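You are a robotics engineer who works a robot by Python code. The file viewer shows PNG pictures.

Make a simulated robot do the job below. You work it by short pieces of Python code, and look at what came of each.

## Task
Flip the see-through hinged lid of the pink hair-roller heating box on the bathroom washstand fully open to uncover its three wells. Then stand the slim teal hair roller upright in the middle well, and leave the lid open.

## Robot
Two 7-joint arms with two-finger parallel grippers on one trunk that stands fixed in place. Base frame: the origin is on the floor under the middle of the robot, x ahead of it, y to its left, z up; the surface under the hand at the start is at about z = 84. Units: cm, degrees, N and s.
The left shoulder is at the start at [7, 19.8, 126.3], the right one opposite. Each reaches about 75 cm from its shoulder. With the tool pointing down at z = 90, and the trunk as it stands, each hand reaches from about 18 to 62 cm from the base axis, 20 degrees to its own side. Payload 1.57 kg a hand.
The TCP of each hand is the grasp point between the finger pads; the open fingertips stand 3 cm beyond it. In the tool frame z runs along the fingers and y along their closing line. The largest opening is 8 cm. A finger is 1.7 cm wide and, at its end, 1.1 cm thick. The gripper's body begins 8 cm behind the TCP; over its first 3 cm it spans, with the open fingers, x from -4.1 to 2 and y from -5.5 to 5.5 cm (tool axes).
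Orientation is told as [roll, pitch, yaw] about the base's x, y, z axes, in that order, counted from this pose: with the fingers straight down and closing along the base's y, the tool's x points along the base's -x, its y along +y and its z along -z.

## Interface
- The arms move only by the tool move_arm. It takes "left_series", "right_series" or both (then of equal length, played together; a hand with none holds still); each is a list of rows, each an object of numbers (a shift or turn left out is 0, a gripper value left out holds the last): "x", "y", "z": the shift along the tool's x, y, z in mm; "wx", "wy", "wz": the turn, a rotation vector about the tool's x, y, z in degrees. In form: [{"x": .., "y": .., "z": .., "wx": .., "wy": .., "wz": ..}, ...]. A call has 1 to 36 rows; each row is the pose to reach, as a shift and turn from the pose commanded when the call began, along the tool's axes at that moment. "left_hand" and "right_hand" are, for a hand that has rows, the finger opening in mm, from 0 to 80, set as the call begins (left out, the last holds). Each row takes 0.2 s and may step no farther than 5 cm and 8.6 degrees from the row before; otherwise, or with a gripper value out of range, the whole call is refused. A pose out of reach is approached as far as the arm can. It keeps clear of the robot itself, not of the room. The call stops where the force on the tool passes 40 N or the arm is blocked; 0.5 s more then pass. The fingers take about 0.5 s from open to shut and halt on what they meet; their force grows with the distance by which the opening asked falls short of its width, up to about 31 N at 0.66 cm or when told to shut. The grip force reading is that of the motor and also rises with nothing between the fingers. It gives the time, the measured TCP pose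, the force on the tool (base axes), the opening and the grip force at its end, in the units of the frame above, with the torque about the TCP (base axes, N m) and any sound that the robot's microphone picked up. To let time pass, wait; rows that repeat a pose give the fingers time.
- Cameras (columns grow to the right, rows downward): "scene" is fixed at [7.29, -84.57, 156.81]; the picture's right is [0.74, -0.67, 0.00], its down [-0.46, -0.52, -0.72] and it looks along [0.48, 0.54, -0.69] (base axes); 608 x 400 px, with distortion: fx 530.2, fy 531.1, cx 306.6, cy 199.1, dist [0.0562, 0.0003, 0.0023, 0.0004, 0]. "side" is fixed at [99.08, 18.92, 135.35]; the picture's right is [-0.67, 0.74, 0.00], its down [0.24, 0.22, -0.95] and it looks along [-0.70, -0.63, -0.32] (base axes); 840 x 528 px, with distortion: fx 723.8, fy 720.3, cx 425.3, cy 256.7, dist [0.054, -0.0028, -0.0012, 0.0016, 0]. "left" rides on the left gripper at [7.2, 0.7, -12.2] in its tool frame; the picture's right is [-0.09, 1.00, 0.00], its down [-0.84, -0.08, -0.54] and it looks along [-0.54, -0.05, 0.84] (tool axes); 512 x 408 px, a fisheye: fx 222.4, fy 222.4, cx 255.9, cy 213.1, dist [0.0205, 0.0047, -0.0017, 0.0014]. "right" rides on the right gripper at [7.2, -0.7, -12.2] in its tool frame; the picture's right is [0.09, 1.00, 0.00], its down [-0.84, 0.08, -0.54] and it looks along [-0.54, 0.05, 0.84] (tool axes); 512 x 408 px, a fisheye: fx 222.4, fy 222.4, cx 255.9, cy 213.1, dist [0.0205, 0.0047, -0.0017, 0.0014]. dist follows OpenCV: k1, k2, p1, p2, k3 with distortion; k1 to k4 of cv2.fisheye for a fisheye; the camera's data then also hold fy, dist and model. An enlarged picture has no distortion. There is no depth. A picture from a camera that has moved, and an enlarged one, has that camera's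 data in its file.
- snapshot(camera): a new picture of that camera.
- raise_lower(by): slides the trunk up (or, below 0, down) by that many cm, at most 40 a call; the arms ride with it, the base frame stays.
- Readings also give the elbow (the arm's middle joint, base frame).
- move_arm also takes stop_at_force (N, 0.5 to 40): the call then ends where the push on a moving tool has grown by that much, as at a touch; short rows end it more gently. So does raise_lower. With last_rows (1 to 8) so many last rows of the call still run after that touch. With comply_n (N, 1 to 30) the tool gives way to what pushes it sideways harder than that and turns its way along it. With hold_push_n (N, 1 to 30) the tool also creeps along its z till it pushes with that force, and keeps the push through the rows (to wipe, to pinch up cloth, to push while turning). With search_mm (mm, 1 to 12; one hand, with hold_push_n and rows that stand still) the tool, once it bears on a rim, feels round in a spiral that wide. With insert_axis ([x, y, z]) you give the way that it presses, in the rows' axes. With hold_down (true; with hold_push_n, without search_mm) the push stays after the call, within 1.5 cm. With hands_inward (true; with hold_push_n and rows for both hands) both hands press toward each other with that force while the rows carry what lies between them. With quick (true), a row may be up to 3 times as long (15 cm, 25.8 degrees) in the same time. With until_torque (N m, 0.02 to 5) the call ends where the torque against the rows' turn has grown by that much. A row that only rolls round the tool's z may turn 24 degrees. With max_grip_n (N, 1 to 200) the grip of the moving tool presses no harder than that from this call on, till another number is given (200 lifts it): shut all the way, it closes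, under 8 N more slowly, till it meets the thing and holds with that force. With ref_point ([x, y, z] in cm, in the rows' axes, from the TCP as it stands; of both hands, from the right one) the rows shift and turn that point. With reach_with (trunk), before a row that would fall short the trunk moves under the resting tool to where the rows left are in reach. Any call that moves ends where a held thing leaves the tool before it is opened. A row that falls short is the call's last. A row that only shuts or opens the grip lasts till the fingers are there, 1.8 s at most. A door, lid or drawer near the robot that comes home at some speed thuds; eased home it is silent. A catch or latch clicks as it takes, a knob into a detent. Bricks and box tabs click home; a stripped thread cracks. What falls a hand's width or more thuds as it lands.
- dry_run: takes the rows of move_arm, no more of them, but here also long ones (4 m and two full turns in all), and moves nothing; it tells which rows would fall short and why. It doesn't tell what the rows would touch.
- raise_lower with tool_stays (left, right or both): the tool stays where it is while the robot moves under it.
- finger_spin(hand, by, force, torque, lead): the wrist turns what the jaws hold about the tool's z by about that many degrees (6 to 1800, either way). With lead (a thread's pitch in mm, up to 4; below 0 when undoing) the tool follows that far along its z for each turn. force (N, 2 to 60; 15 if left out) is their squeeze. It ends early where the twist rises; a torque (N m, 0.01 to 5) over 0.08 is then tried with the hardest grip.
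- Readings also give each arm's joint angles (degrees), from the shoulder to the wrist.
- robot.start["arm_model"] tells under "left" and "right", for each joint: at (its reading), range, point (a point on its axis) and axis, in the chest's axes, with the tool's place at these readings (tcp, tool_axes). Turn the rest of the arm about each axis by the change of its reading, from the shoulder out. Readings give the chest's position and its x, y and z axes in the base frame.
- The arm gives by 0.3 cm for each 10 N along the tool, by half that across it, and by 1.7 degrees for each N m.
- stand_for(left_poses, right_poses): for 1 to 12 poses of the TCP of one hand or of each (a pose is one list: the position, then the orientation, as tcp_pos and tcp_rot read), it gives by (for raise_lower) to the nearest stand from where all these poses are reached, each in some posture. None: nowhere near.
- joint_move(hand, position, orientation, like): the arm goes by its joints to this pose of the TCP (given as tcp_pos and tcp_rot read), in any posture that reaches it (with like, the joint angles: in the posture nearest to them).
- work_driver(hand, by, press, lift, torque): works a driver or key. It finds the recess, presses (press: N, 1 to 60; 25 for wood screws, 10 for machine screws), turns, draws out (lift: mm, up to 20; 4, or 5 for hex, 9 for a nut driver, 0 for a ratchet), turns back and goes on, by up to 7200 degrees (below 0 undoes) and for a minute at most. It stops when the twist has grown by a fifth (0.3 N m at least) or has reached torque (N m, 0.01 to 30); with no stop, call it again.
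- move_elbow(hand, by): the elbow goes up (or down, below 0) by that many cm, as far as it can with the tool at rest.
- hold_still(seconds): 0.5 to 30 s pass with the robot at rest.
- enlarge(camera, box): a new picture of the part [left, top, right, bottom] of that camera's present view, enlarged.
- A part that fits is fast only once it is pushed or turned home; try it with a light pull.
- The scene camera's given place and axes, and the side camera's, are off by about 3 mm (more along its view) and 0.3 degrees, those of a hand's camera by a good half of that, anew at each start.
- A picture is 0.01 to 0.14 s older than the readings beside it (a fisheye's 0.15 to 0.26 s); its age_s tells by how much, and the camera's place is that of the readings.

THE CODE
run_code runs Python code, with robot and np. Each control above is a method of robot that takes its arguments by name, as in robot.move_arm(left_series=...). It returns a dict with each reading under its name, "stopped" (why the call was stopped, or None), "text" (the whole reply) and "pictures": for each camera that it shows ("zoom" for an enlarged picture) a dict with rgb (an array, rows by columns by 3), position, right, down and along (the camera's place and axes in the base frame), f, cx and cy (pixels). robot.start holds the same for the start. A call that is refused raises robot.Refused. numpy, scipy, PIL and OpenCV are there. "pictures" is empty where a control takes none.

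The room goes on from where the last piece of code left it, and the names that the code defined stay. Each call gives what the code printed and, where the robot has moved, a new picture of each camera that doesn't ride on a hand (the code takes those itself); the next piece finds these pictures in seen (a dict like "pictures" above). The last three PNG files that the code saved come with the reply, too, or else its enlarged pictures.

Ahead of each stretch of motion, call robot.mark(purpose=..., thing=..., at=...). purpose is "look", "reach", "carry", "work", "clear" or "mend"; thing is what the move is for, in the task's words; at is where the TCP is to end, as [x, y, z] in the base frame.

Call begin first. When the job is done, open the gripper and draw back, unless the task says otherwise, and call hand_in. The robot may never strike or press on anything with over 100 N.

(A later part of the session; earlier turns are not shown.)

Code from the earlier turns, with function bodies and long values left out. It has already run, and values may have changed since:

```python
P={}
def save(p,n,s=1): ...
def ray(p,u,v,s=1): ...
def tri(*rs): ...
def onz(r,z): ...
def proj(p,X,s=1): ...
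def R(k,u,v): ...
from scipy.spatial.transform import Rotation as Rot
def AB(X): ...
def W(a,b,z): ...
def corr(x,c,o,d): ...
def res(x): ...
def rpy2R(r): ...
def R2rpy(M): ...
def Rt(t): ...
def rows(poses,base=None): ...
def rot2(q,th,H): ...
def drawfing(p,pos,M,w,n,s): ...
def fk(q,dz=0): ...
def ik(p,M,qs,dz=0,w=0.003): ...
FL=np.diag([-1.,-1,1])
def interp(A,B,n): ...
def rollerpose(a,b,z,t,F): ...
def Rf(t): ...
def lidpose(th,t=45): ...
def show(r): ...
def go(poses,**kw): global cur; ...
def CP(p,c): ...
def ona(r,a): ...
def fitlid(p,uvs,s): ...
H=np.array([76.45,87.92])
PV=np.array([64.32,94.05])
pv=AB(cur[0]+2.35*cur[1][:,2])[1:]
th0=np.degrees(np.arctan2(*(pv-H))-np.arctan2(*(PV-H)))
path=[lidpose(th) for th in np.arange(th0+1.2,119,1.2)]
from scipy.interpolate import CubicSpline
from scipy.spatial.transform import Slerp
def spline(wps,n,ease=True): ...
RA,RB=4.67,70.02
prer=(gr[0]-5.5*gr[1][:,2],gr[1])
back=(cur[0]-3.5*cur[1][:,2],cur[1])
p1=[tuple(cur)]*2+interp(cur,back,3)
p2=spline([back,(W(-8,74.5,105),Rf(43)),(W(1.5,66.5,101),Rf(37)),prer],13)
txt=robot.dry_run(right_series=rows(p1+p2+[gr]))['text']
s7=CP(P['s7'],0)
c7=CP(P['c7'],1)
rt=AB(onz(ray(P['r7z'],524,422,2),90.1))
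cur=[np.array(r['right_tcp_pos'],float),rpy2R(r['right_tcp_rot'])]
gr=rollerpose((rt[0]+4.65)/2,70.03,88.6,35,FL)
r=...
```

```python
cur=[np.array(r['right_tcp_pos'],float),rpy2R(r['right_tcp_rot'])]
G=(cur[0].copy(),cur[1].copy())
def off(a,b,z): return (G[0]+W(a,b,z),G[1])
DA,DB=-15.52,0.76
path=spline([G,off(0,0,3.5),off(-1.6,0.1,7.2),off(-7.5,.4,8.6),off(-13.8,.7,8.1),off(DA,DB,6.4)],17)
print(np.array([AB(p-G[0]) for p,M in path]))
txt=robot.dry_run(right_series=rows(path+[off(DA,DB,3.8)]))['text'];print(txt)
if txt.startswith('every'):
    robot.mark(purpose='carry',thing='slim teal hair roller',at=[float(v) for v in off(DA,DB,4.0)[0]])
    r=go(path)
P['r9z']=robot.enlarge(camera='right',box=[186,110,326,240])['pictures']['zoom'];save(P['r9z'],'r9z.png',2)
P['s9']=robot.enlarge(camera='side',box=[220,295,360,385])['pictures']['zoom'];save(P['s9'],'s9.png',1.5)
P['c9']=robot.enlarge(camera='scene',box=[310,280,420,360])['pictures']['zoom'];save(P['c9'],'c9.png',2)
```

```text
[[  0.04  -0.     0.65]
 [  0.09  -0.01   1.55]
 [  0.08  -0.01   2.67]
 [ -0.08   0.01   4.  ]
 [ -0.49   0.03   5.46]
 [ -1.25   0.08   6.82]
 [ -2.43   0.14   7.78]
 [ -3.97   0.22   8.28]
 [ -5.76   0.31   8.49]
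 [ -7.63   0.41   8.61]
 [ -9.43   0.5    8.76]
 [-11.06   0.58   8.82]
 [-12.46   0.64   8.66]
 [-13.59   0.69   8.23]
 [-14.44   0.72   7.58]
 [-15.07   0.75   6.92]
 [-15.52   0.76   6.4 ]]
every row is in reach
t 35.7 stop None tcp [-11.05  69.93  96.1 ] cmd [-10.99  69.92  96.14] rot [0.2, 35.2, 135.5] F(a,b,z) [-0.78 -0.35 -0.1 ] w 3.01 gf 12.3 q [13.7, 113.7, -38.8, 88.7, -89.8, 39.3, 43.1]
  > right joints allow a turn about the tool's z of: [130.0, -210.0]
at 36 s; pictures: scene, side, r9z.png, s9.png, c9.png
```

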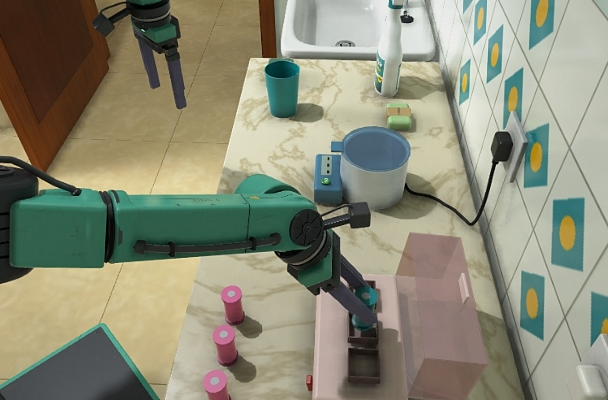

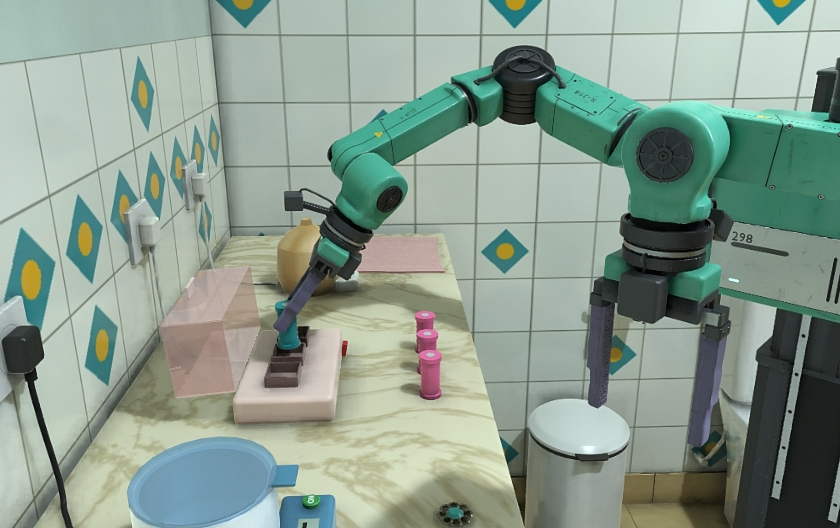

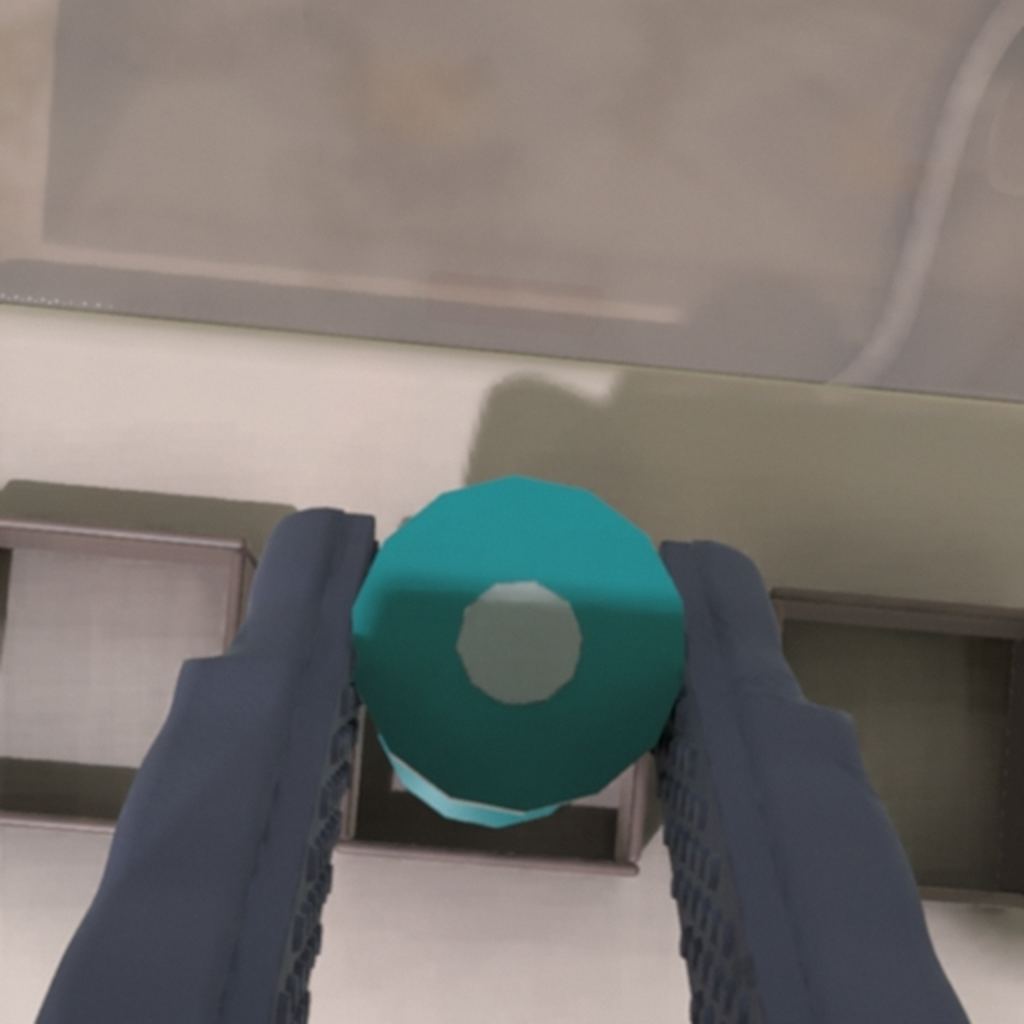

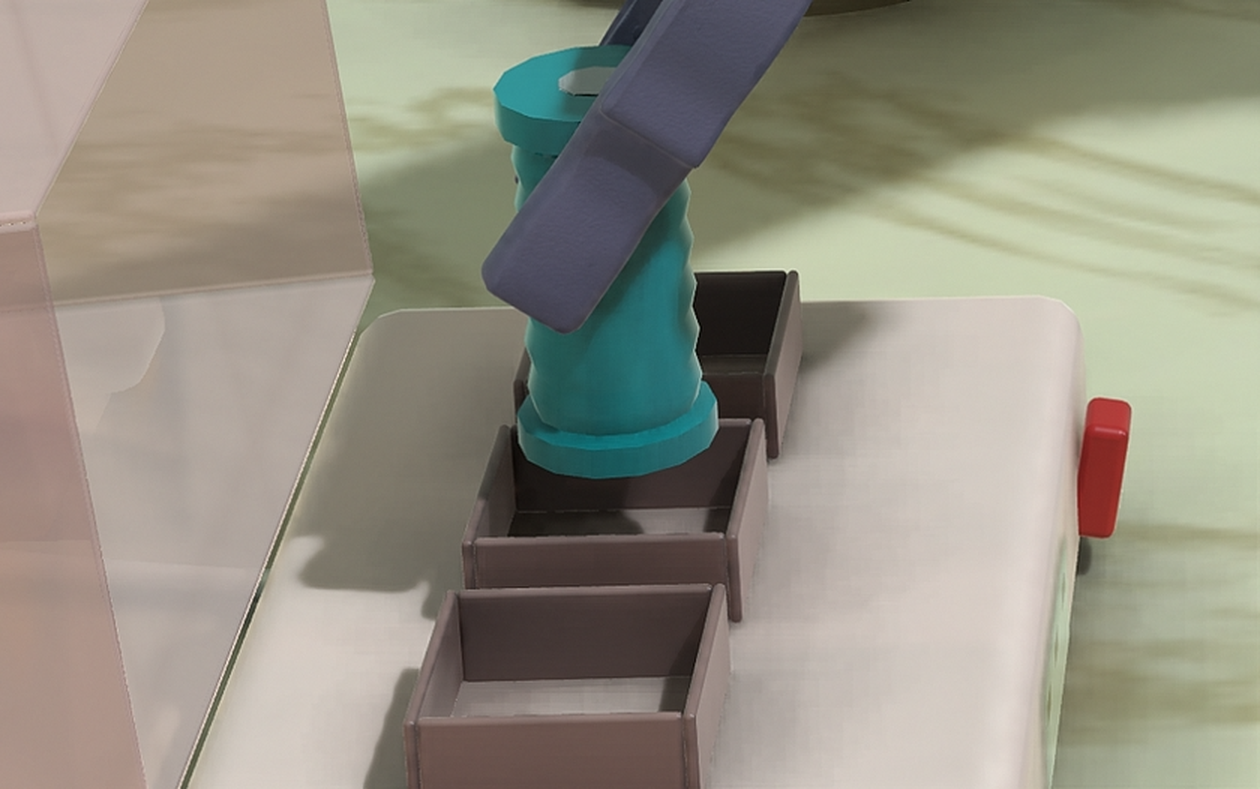

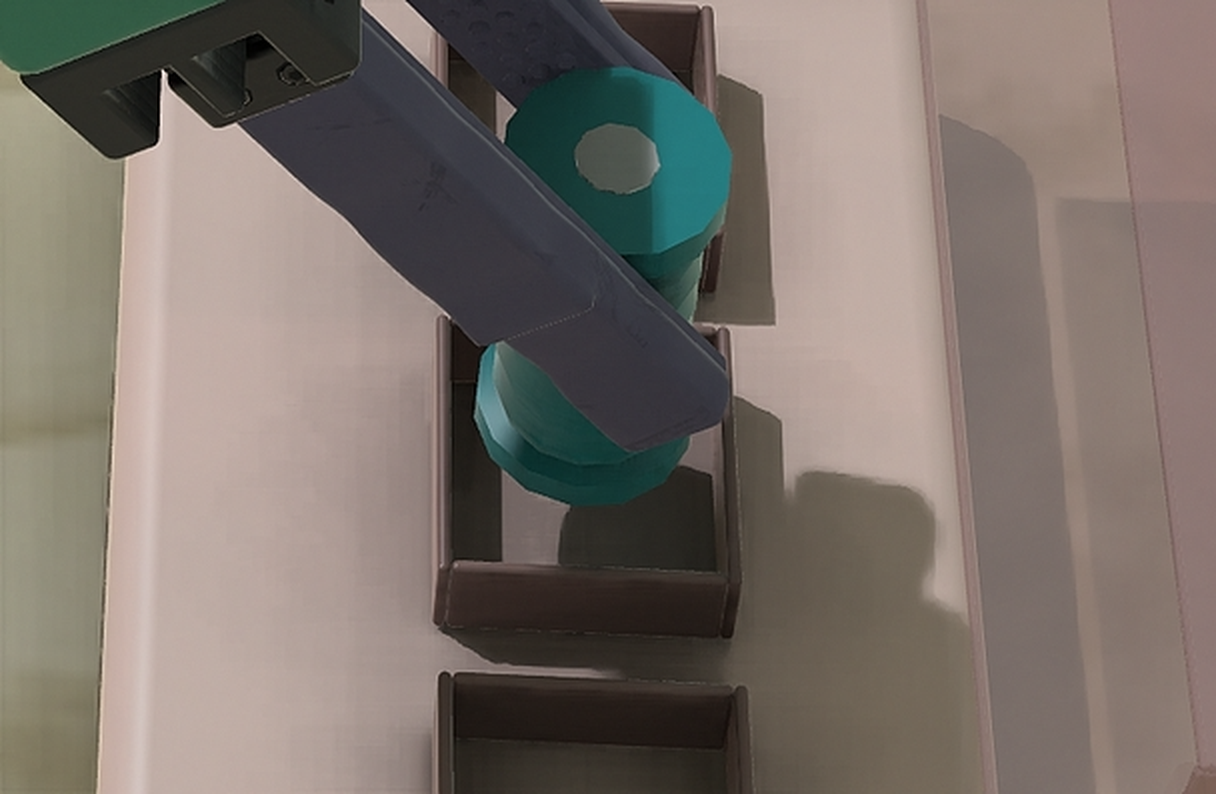

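```python
top=AB(tri(ray(CP(P['s9'],0),595,81,1.5),ray(CP(P['c9'],1),617,158,2))[0]);print('roller top',top)
if abs(top[0]+11.0)<0.25 and abs(top[1]-70.8)<0.25:
    r=go([off(DA+0.03,DB,z) for z in (6.0,5.55,5.1,4.75,4.5,4.3,4.15,4.03,3.92,3.82,3.72,3.62)],stop_at_force=3)
    print(AB(np.array(r['right_tcp_pos'])-G[0]))
P['r10z']=robot.enlarge(camera='right',box=[186,110,326,240])['pictures']['zoom'];save(P['r10z'],'r10z.png',1.5)
P['s10']=robot.enlarge(camera='side',box=[220,295,360,385])['pictures']['zoom'];save(P['s10'],'s10.png',1.5)
P['c10']=robot.enlarge(camera='scene',box=[310,280,420,360])['pictures']['zoom'];save(P['c10'],'c10.png',2)
```

```text
roller top [-10.97  70.72  96.51]
t 38.5 stop stopped in row 11 (right hand): the force on the tool changed by as much as was asked; the commanded pose now lies on the row's line, as far along as the tool got tcp [-11.    70.    93.74] cmd [-11.    70.    93.74] rot [0.1, 35.2, 135.5] F(a,b,z) [-0.14  0.14  0.  ] w 3.01 gf 11.4 q [11.4, 110.9, -38.5, 87.7, -93.2, 37.4, 45.5]
  > right joints allow a turn about the tool's z of: [120.0, -210.0]
  > stopped in row 11 (right hand): the force on the tool changed by as much as was asked; the commanded pose now lies on the row's line, as far along as the tool got
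[-15.52   0.84   4.  ]
at 39 s; pictures: scene, side, r10z.png, s10.png, c10.png
```

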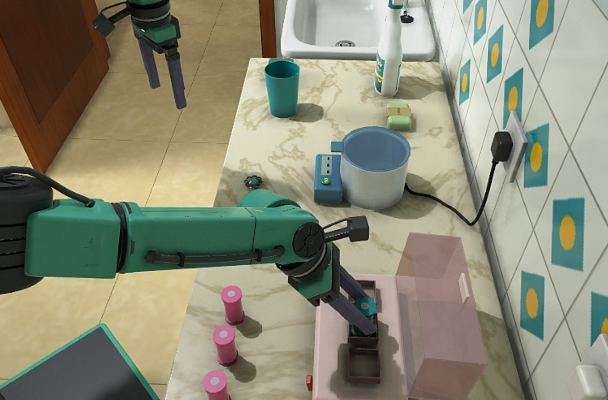

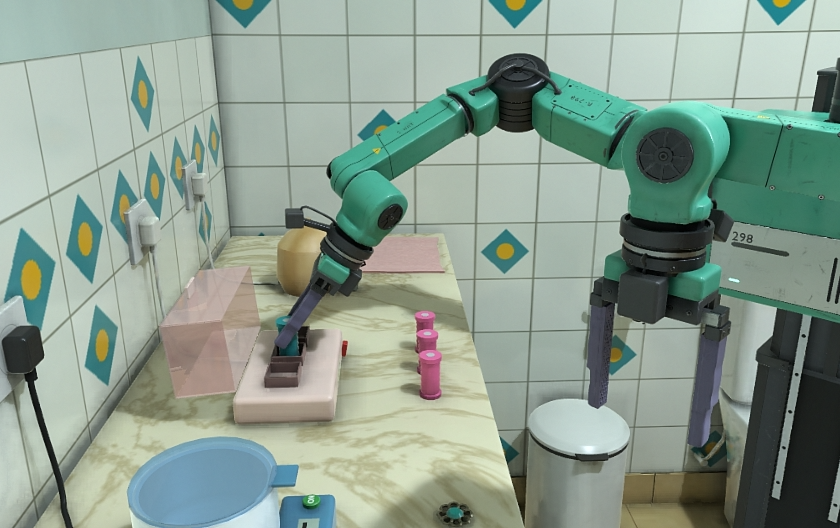

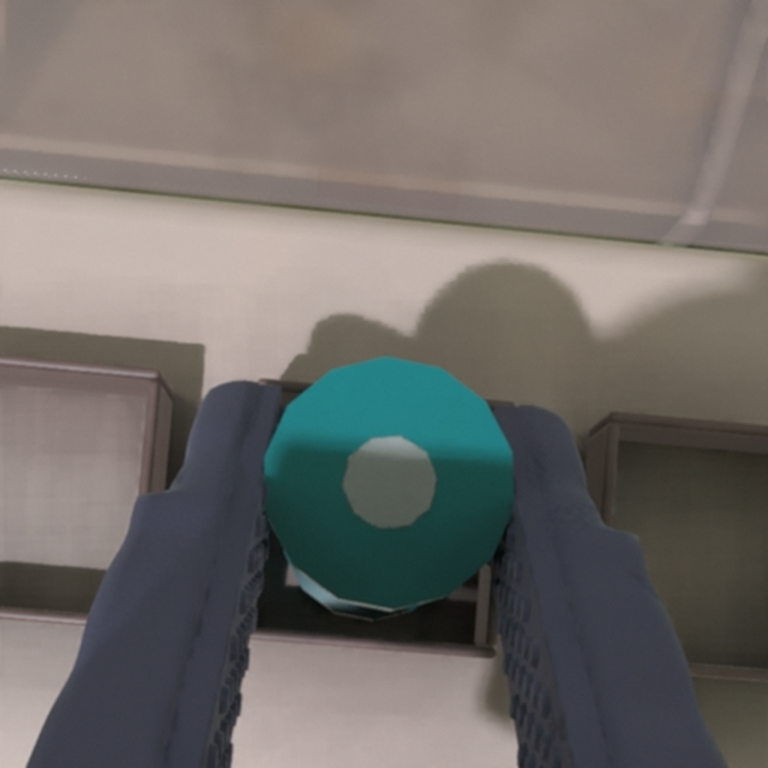

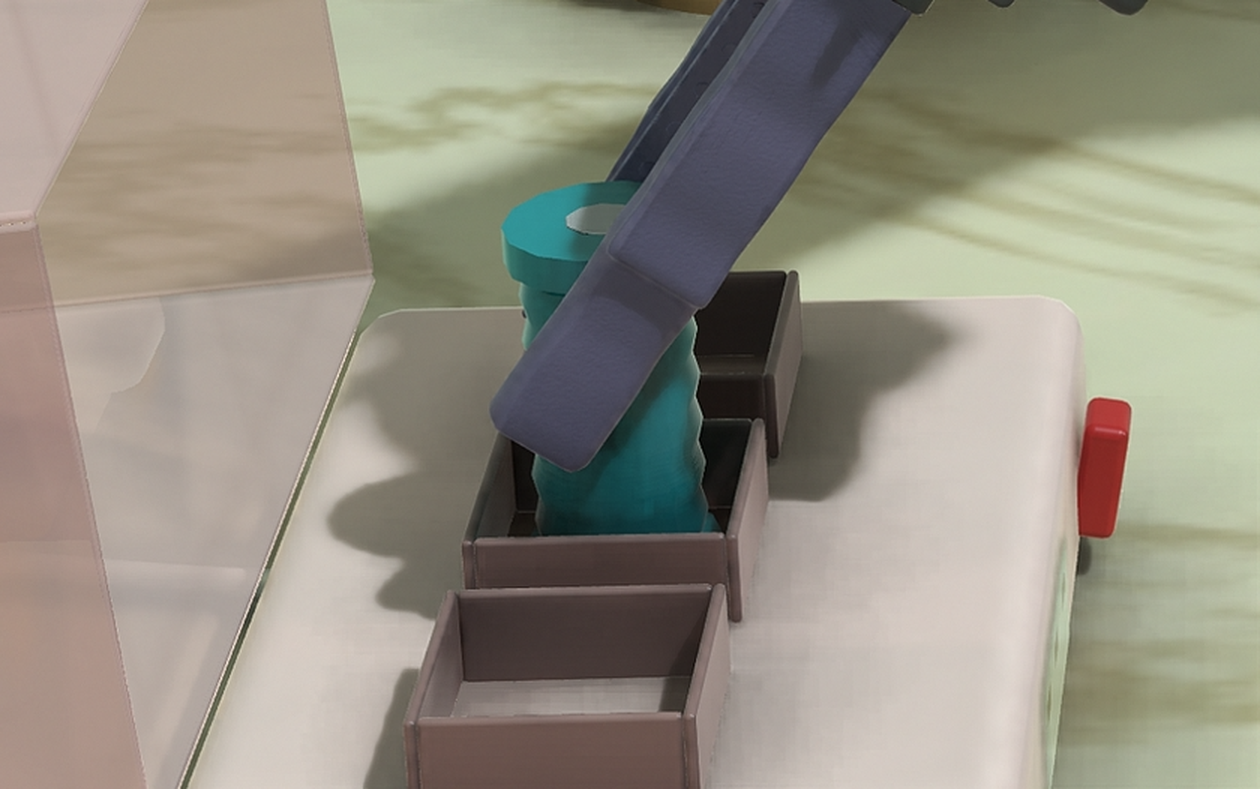

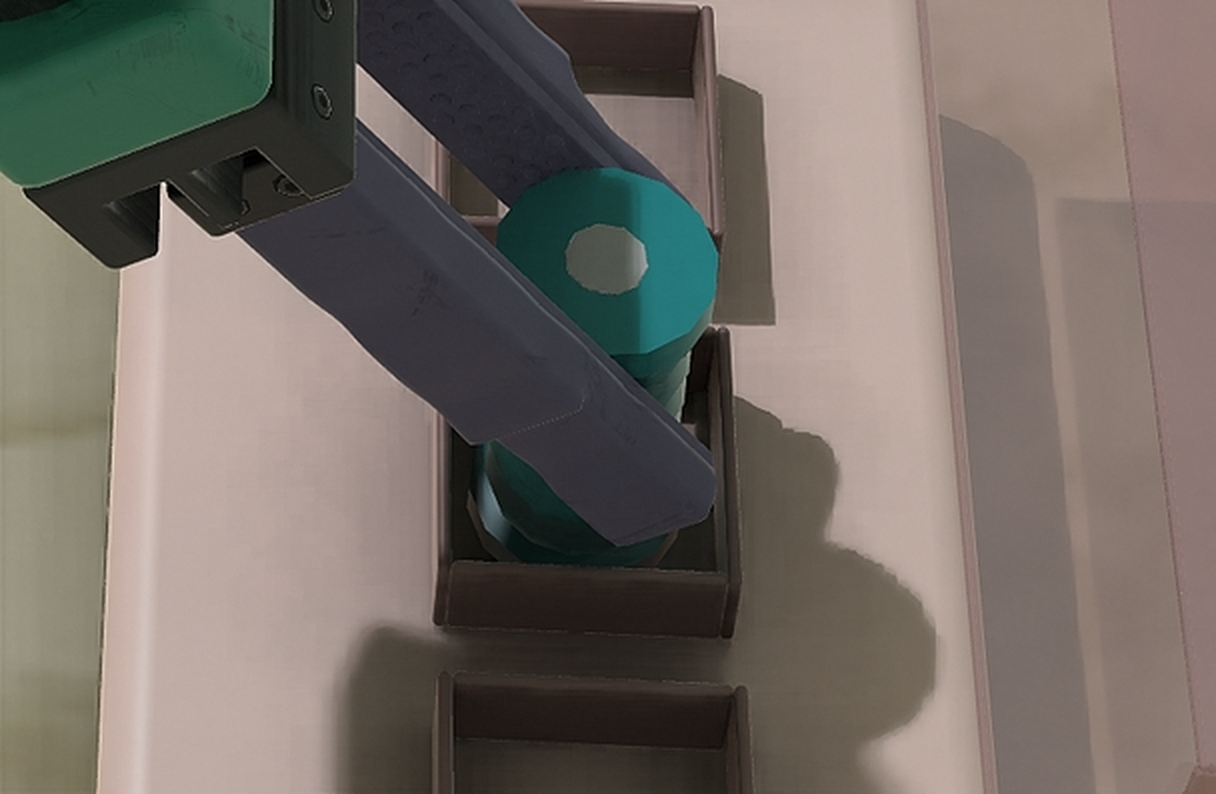

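```python
end=(cur[0]-16*cur[1][:,2],cur[1])
path=[tuple(cur)]*4+spline([tuple(cur),end],9)
txt=robot.dry_run(right_series=rows(path))['text'];print(txt)
if txt.startswith('every'):
    robot.mark(purpose='clear',thing='slim teal hair roller',at=[float(v) for v in end[0]])
    r=go(path,right_hand=70)
P['r11']=robot.snapshot(camera='right')['pictures']['right'];save(P['r11'],'r11.png',2)
P['s11']=robot.enlarge(camera='side',box=[130,245,360,440])['pictures']['zoom'];save(P['s11'],'s11.png',2)
P['c11']=robot.enlarge(camera='scene',box=[310,280,420,360])['pictures']['zoom'];save(P['c11'],'c11.png',2)
```

```text
every row is in reach
t 42.0 stop None tcp [-10.93  60.47 106.73] cmd [-11.05  60.77 106.81] rot [0.1, 35.2, 135.5] F(a,b,z) [-0.92  0.78 -0.7 ] w 7.03 gf 0.1 q [37.3, 135.6, -46.5, 112.3, -80.9, 49.8, 42.9]
  > right joints allow a turn about the tool's z of: [130.0, -210.0]
at 42 s; pictures: scene, side, r11.png, s11.png, c11.png
```

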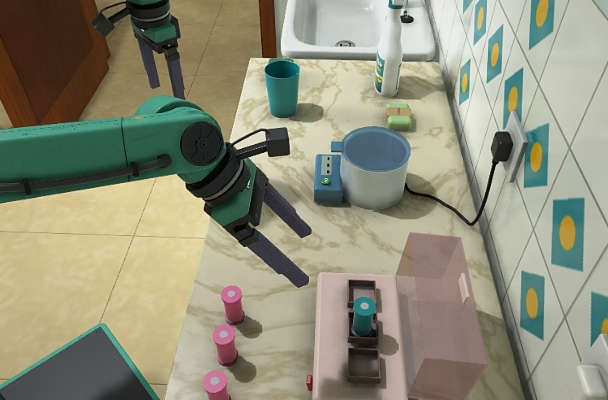

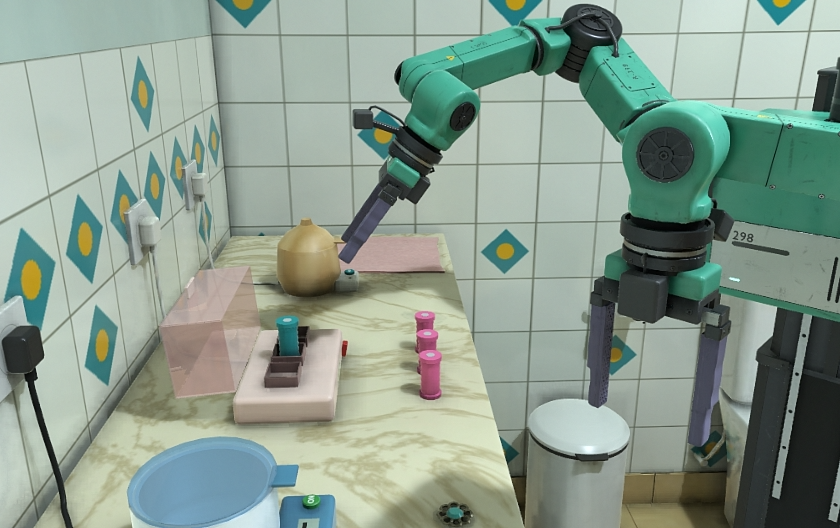

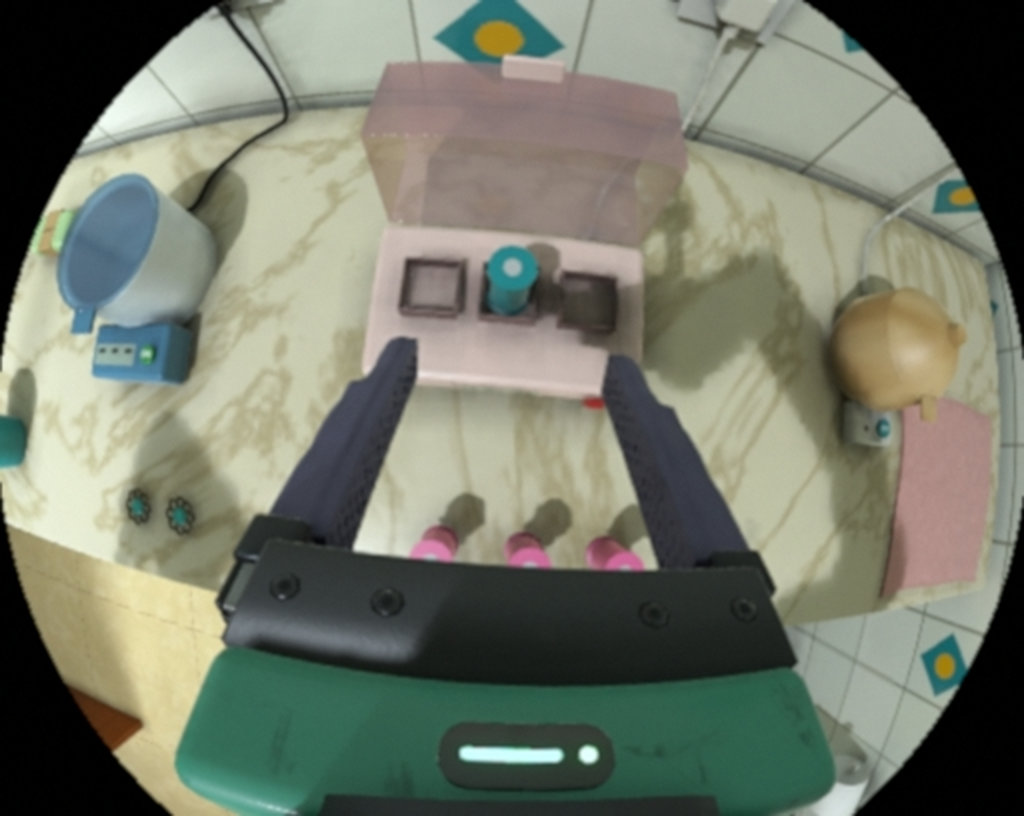

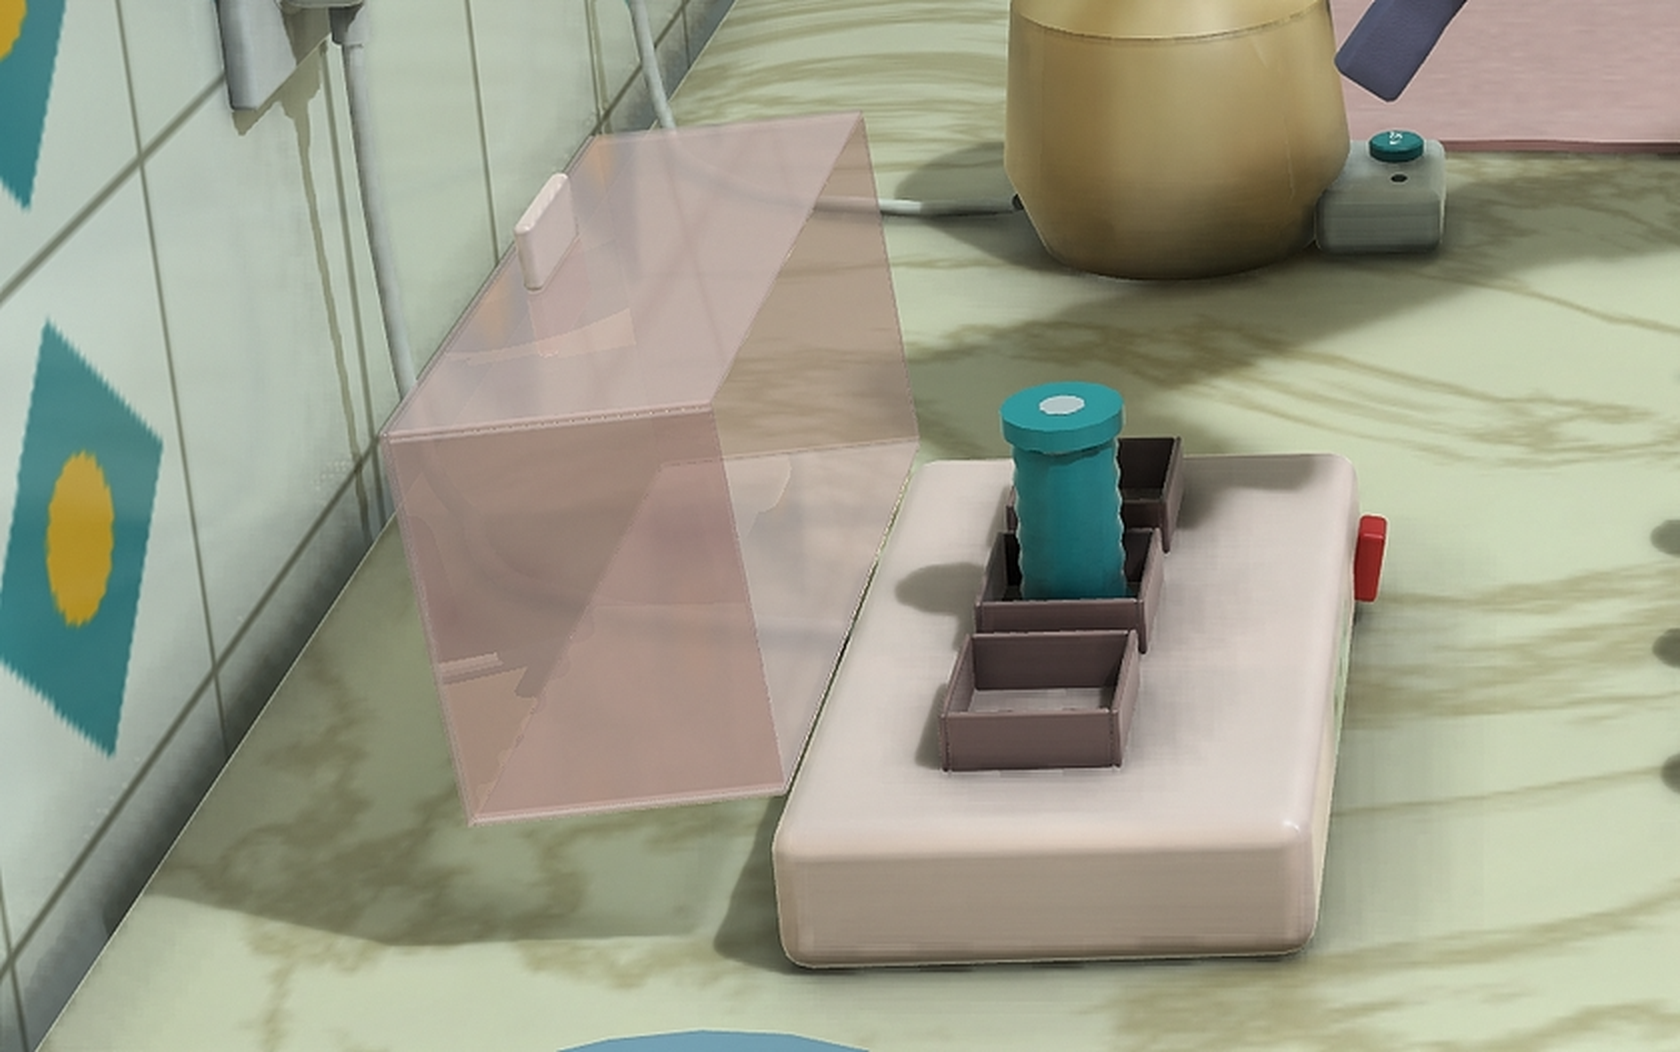

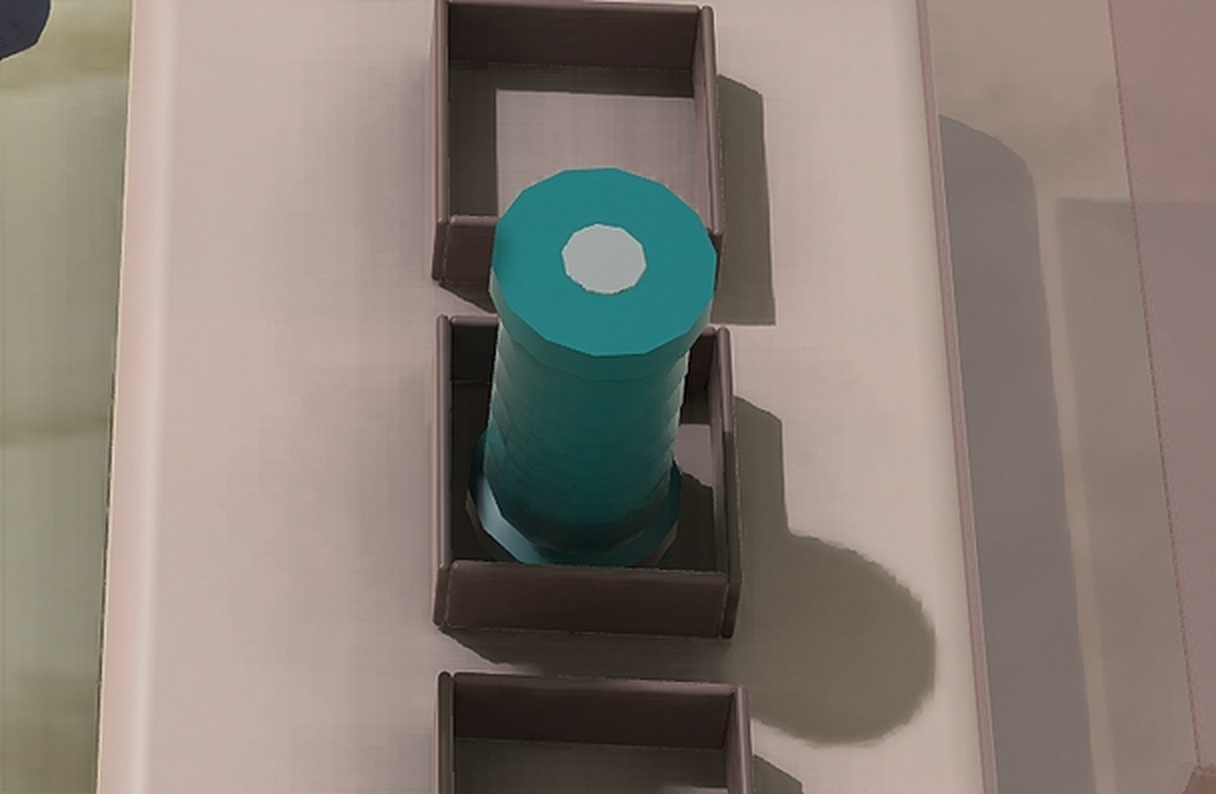

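Request:
hand_in()

```text
Handed in.
```

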